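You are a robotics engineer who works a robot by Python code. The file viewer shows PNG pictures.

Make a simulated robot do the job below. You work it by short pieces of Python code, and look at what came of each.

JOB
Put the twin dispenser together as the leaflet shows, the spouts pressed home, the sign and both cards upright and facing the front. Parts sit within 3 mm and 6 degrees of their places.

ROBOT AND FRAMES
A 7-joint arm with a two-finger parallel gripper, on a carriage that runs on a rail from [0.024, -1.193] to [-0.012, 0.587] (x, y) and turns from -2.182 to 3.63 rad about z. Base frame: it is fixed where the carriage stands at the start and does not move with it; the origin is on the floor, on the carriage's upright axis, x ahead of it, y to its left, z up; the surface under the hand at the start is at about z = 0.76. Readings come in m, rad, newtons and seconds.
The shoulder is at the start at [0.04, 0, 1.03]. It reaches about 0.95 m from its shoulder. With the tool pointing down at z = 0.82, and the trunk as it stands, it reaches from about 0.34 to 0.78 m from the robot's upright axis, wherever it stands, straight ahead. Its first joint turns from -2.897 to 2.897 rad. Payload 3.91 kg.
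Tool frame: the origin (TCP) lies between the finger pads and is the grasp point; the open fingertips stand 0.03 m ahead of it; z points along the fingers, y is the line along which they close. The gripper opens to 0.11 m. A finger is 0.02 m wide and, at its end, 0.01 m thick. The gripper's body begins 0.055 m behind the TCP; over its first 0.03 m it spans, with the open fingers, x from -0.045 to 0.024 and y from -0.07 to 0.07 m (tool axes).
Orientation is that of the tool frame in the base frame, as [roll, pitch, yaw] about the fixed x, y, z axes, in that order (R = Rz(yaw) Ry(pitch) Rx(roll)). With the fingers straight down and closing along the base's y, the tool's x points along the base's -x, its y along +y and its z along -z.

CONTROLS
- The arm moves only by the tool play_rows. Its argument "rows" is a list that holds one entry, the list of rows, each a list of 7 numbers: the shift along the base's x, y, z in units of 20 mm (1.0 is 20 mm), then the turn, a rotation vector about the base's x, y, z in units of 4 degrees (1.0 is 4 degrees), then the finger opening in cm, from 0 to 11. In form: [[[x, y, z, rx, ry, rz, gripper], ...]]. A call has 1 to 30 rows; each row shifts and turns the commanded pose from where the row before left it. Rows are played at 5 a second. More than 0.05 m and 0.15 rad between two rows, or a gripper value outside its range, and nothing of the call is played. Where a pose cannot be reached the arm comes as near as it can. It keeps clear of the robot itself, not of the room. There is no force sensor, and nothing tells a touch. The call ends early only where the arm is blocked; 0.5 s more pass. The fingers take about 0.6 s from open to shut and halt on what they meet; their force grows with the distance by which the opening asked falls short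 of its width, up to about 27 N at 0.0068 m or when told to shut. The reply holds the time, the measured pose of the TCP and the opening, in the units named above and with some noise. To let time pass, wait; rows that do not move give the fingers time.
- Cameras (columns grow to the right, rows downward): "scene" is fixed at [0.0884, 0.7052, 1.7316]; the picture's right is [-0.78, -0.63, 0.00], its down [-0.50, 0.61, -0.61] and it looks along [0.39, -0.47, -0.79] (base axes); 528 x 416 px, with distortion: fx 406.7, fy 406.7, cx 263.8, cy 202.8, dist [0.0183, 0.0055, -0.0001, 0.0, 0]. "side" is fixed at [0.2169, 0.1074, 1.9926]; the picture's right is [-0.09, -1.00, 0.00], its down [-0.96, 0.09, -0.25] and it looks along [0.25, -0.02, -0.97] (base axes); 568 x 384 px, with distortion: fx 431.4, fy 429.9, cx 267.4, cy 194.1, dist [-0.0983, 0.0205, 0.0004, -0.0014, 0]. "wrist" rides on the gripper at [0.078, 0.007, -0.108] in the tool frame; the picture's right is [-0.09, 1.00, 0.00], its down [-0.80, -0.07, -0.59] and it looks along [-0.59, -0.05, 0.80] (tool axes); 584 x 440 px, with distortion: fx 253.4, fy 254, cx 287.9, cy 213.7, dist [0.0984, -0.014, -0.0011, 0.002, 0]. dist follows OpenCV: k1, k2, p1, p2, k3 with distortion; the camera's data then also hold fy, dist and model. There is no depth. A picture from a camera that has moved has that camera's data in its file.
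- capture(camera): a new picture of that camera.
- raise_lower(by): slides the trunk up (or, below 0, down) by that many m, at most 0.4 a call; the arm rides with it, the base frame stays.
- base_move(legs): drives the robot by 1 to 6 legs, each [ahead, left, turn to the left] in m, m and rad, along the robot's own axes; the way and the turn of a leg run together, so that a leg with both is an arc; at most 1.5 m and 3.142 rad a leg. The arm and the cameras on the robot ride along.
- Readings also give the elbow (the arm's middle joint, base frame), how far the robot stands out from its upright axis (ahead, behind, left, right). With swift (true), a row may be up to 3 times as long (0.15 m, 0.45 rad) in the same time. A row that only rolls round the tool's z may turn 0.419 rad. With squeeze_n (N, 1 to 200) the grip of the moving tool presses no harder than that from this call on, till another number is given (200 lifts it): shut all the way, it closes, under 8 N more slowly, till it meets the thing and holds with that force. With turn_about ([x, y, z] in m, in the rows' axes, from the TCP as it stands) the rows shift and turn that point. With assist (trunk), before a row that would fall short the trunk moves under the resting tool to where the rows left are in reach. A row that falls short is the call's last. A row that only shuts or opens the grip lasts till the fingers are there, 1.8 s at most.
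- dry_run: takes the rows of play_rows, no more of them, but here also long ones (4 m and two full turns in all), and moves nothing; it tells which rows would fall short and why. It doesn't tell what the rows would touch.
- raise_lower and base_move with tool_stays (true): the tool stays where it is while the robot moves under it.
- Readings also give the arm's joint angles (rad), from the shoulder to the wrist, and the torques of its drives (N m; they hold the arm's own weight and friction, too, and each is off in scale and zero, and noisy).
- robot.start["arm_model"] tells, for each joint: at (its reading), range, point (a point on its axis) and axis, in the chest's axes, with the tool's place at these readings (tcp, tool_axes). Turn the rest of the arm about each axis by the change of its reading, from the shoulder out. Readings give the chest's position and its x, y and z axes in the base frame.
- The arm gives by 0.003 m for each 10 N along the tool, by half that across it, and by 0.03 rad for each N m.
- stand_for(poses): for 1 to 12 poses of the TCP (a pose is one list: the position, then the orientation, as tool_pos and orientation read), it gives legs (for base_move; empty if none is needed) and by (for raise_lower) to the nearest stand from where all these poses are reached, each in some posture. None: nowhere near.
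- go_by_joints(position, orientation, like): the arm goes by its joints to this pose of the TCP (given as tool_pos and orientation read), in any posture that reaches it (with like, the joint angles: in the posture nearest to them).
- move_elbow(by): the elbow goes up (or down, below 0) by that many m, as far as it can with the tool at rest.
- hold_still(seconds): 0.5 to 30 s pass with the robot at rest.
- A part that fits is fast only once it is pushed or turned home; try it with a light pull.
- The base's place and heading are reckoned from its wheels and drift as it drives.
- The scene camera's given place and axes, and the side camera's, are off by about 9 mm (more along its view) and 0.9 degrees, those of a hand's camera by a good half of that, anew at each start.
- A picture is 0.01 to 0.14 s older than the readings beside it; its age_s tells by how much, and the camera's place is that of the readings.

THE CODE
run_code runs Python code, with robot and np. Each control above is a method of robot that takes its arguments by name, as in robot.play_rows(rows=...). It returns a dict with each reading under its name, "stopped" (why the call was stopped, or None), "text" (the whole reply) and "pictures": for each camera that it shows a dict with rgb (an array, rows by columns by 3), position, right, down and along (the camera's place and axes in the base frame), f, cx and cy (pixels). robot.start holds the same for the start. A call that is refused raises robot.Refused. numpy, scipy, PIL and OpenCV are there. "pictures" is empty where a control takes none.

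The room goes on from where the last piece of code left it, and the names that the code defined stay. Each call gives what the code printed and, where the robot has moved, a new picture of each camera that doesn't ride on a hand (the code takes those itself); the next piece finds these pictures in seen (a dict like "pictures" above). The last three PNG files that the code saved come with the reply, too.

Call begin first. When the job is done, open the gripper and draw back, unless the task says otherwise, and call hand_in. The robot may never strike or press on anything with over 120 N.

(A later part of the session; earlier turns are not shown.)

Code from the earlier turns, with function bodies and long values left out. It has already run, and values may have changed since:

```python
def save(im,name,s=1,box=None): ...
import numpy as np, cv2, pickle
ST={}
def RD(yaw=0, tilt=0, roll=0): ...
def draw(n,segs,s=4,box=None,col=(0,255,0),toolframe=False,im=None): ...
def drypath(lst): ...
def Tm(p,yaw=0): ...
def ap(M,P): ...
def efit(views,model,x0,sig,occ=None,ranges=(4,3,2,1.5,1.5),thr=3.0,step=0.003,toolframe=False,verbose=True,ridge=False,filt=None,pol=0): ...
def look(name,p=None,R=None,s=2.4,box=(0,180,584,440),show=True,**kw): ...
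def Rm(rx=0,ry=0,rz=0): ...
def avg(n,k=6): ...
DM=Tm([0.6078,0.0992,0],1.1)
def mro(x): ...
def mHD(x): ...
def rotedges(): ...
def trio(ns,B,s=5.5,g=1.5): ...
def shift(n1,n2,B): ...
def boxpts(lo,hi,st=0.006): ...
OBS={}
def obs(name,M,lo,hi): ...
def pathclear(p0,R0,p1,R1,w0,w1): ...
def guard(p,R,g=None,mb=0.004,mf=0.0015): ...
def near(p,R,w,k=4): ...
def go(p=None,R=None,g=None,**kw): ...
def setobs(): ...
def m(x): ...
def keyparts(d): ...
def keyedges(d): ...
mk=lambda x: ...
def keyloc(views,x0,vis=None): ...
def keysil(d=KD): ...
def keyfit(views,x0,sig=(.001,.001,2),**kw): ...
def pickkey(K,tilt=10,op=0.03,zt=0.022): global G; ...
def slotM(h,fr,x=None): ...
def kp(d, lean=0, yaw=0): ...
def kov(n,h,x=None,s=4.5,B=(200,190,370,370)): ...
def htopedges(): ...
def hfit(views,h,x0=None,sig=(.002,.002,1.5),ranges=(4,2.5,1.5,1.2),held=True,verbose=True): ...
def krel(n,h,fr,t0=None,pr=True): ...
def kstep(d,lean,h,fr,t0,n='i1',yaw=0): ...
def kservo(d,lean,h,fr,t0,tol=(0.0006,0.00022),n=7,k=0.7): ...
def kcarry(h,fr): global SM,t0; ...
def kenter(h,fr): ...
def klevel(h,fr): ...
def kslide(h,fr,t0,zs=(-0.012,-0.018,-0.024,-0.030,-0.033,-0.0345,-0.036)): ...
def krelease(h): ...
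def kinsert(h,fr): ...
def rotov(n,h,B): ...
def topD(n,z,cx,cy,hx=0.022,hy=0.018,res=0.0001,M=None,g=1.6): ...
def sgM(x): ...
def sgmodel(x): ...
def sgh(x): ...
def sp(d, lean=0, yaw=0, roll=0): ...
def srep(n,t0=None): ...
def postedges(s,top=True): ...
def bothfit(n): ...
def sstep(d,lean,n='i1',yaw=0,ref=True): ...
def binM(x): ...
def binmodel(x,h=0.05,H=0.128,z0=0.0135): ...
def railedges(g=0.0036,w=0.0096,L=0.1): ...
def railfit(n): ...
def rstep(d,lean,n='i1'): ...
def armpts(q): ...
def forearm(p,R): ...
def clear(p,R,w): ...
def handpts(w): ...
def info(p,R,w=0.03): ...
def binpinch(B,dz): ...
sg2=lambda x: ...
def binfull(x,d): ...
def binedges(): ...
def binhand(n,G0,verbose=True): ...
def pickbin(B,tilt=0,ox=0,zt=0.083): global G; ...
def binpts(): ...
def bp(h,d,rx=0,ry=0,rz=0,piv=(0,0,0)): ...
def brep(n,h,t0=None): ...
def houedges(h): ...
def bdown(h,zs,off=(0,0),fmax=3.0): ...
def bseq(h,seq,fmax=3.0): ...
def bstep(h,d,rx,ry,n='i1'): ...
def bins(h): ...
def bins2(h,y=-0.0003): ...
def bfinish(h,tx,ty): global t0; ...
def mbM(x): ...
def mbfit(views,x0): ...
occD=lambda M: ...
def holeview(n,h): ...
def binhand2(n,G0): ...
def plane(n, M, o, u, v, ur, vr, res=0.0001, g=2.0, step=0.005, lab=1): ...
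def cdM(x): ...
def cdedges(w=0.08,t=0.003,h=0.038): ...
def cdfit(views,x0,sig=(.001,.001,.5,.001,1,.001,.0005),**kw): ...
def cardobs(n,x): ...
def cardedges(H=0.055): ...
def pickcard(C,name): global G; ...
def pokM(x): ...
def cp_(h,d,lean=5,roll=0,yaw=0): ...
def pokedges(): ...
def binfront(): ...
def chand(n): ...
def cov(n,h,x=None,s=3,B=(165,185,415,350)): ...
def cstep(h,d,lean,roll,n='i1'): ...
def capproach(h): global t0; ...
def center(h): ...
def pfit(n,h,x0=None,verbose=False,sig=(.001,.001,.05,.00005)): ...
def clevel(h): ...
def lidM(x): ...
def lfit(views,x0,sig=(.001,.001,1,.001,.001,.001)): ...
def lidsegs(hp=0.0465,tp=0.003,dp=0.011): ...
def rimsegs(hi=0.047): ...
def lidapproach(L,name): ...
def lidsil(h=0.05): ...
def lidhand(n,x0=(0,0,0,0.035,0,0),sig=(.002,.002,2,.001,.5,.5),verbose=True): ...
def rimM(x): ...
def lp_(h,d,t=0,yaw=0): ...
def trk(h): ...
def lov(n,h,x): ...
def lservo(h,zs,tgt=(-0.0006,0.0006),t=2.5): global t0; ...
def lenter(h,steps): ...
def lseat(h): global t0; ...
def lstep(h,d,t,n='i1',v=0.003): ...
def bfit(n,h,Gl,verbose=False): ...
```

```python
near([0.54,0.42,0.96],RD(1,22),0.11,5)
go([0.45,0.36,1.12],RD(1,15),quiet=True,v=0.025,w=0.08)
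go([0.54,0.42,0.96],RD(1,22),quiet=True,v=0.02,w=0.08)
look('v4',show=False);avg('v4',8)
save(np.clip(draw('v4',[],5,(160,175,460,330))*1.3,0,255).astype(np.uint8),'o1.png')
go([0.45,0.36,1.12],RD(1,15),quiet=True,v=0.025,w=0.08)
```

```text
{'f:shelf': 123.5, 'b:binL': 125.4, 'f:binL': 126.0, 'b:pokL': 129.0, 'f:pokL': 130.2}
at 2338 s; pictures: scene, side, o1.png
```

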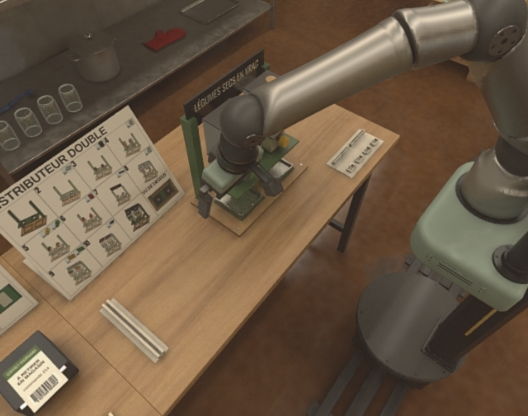

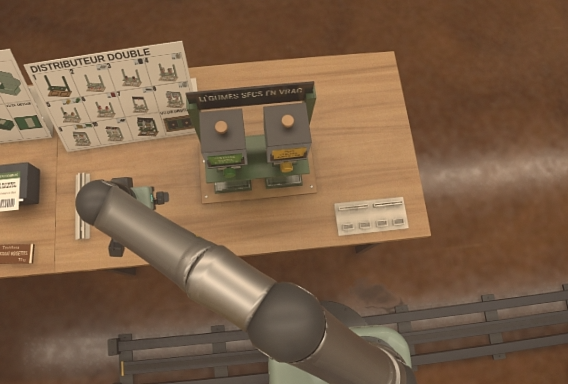

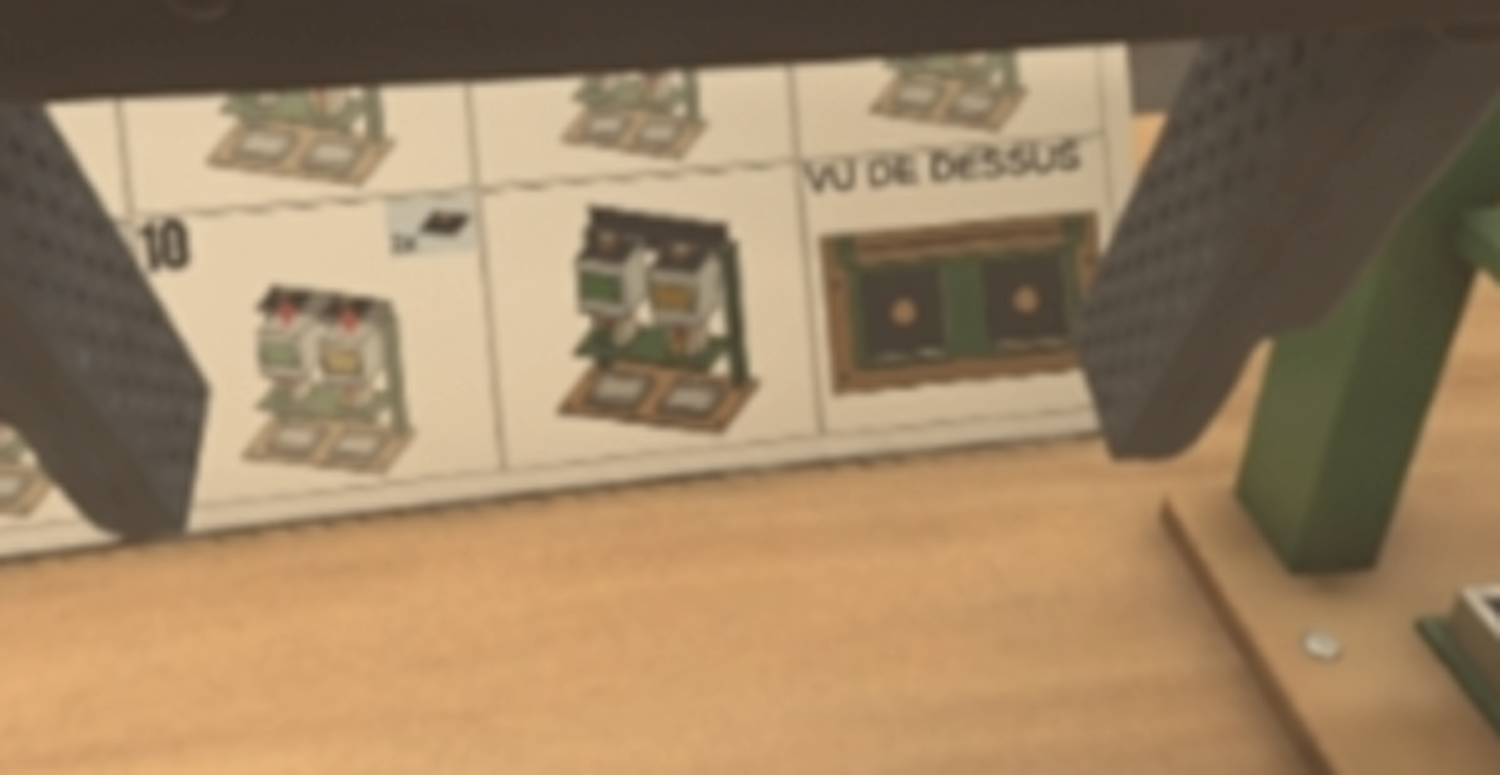

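```python
go([0.40,0.15,1.22],RD(1,5),quiet=True,v=0.025,w=0.08)
go([0.38,-0.20,1.22],RD(1,0),g=0.11,quiet=True,v=0.025,w=0.08)
r=robot.hold_still(seconds=3)
print(r['text'][:400])
a=robot.capture(camera='scene')['pictures']['scene']['rgb'];b=robot.capture(camera='side')['pictures']['side']['rgb']
A=cv2.resize(a[35:245,160:340],None,fx=4,fy=4,interpolation=cv2.INTER_CUBIC);B=cv2.resize(b[65:215,170:335],None,fx=5.6,fy=5.6,interpolation=cv2.INTER_CUBIC)
save(np.clip(np.hstack([A[:840],B[:840]])*1.3,0,255).astype(np.uint8),'o1.png')
```

```text
clock: 2346.4
tool_pos: [0.3775, -0.1977, 1.2168]
orientation: [-3.138, 0.004, -3.123]
grip_width: 0.1096
joint angles: [-0.234, -0.127, -0.429, 2.035, -0.058, 1.218, -0.202]
joint torques: [-0.11, -6.23, 0.29, -7.48, 0.02, 0.07, 0.06]
elbow: [0.0314, -0.1331, 1.512]
trunk travel left (down, up): [-0.573, 0.017]
robot x, y, heading: [-0.0006, -0.112, -0.009]
stands out: [0.421, 0.209, 0.912, 1.295
at 2346 s; pictures: scene, side, o1.png
```

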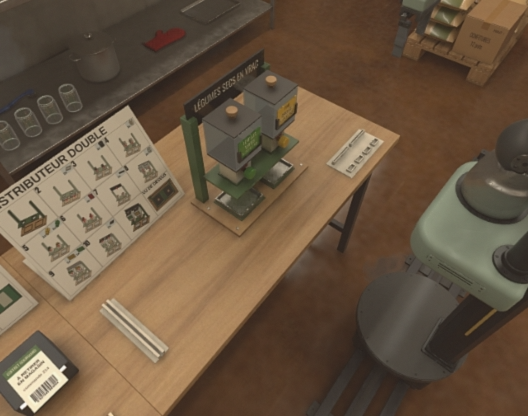

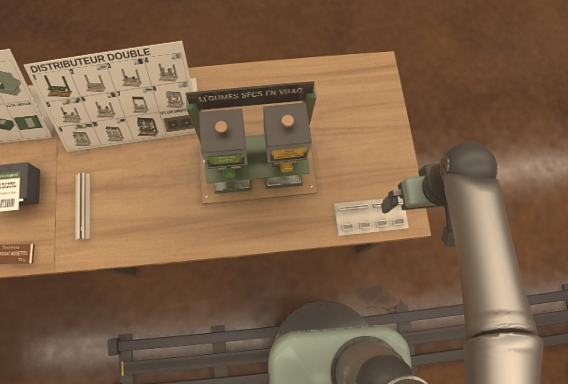

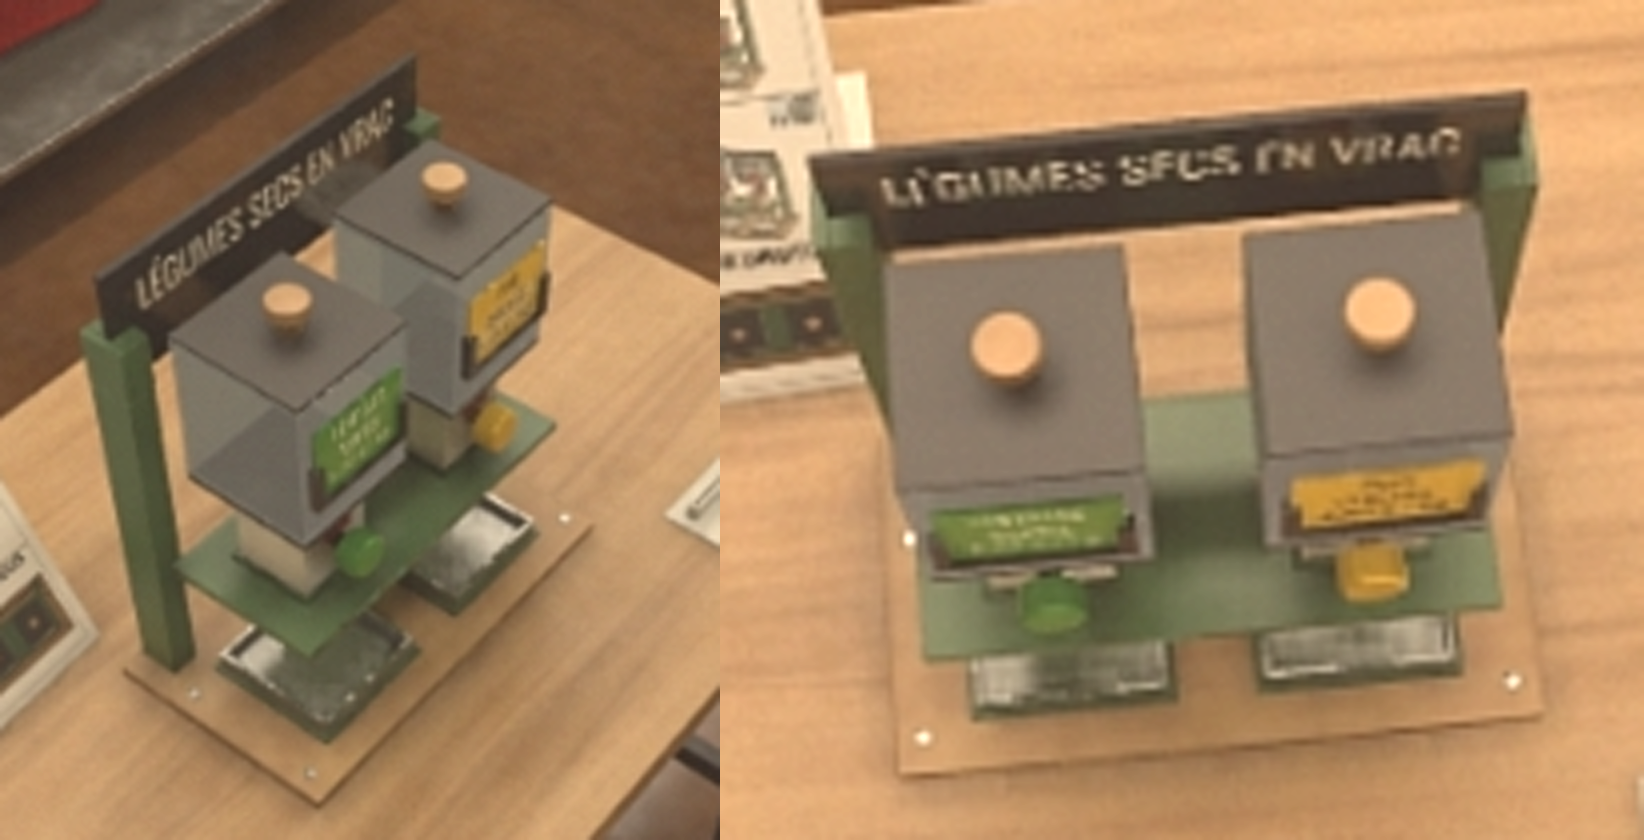

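Request:
hand_in()

```text
Handed in.
```

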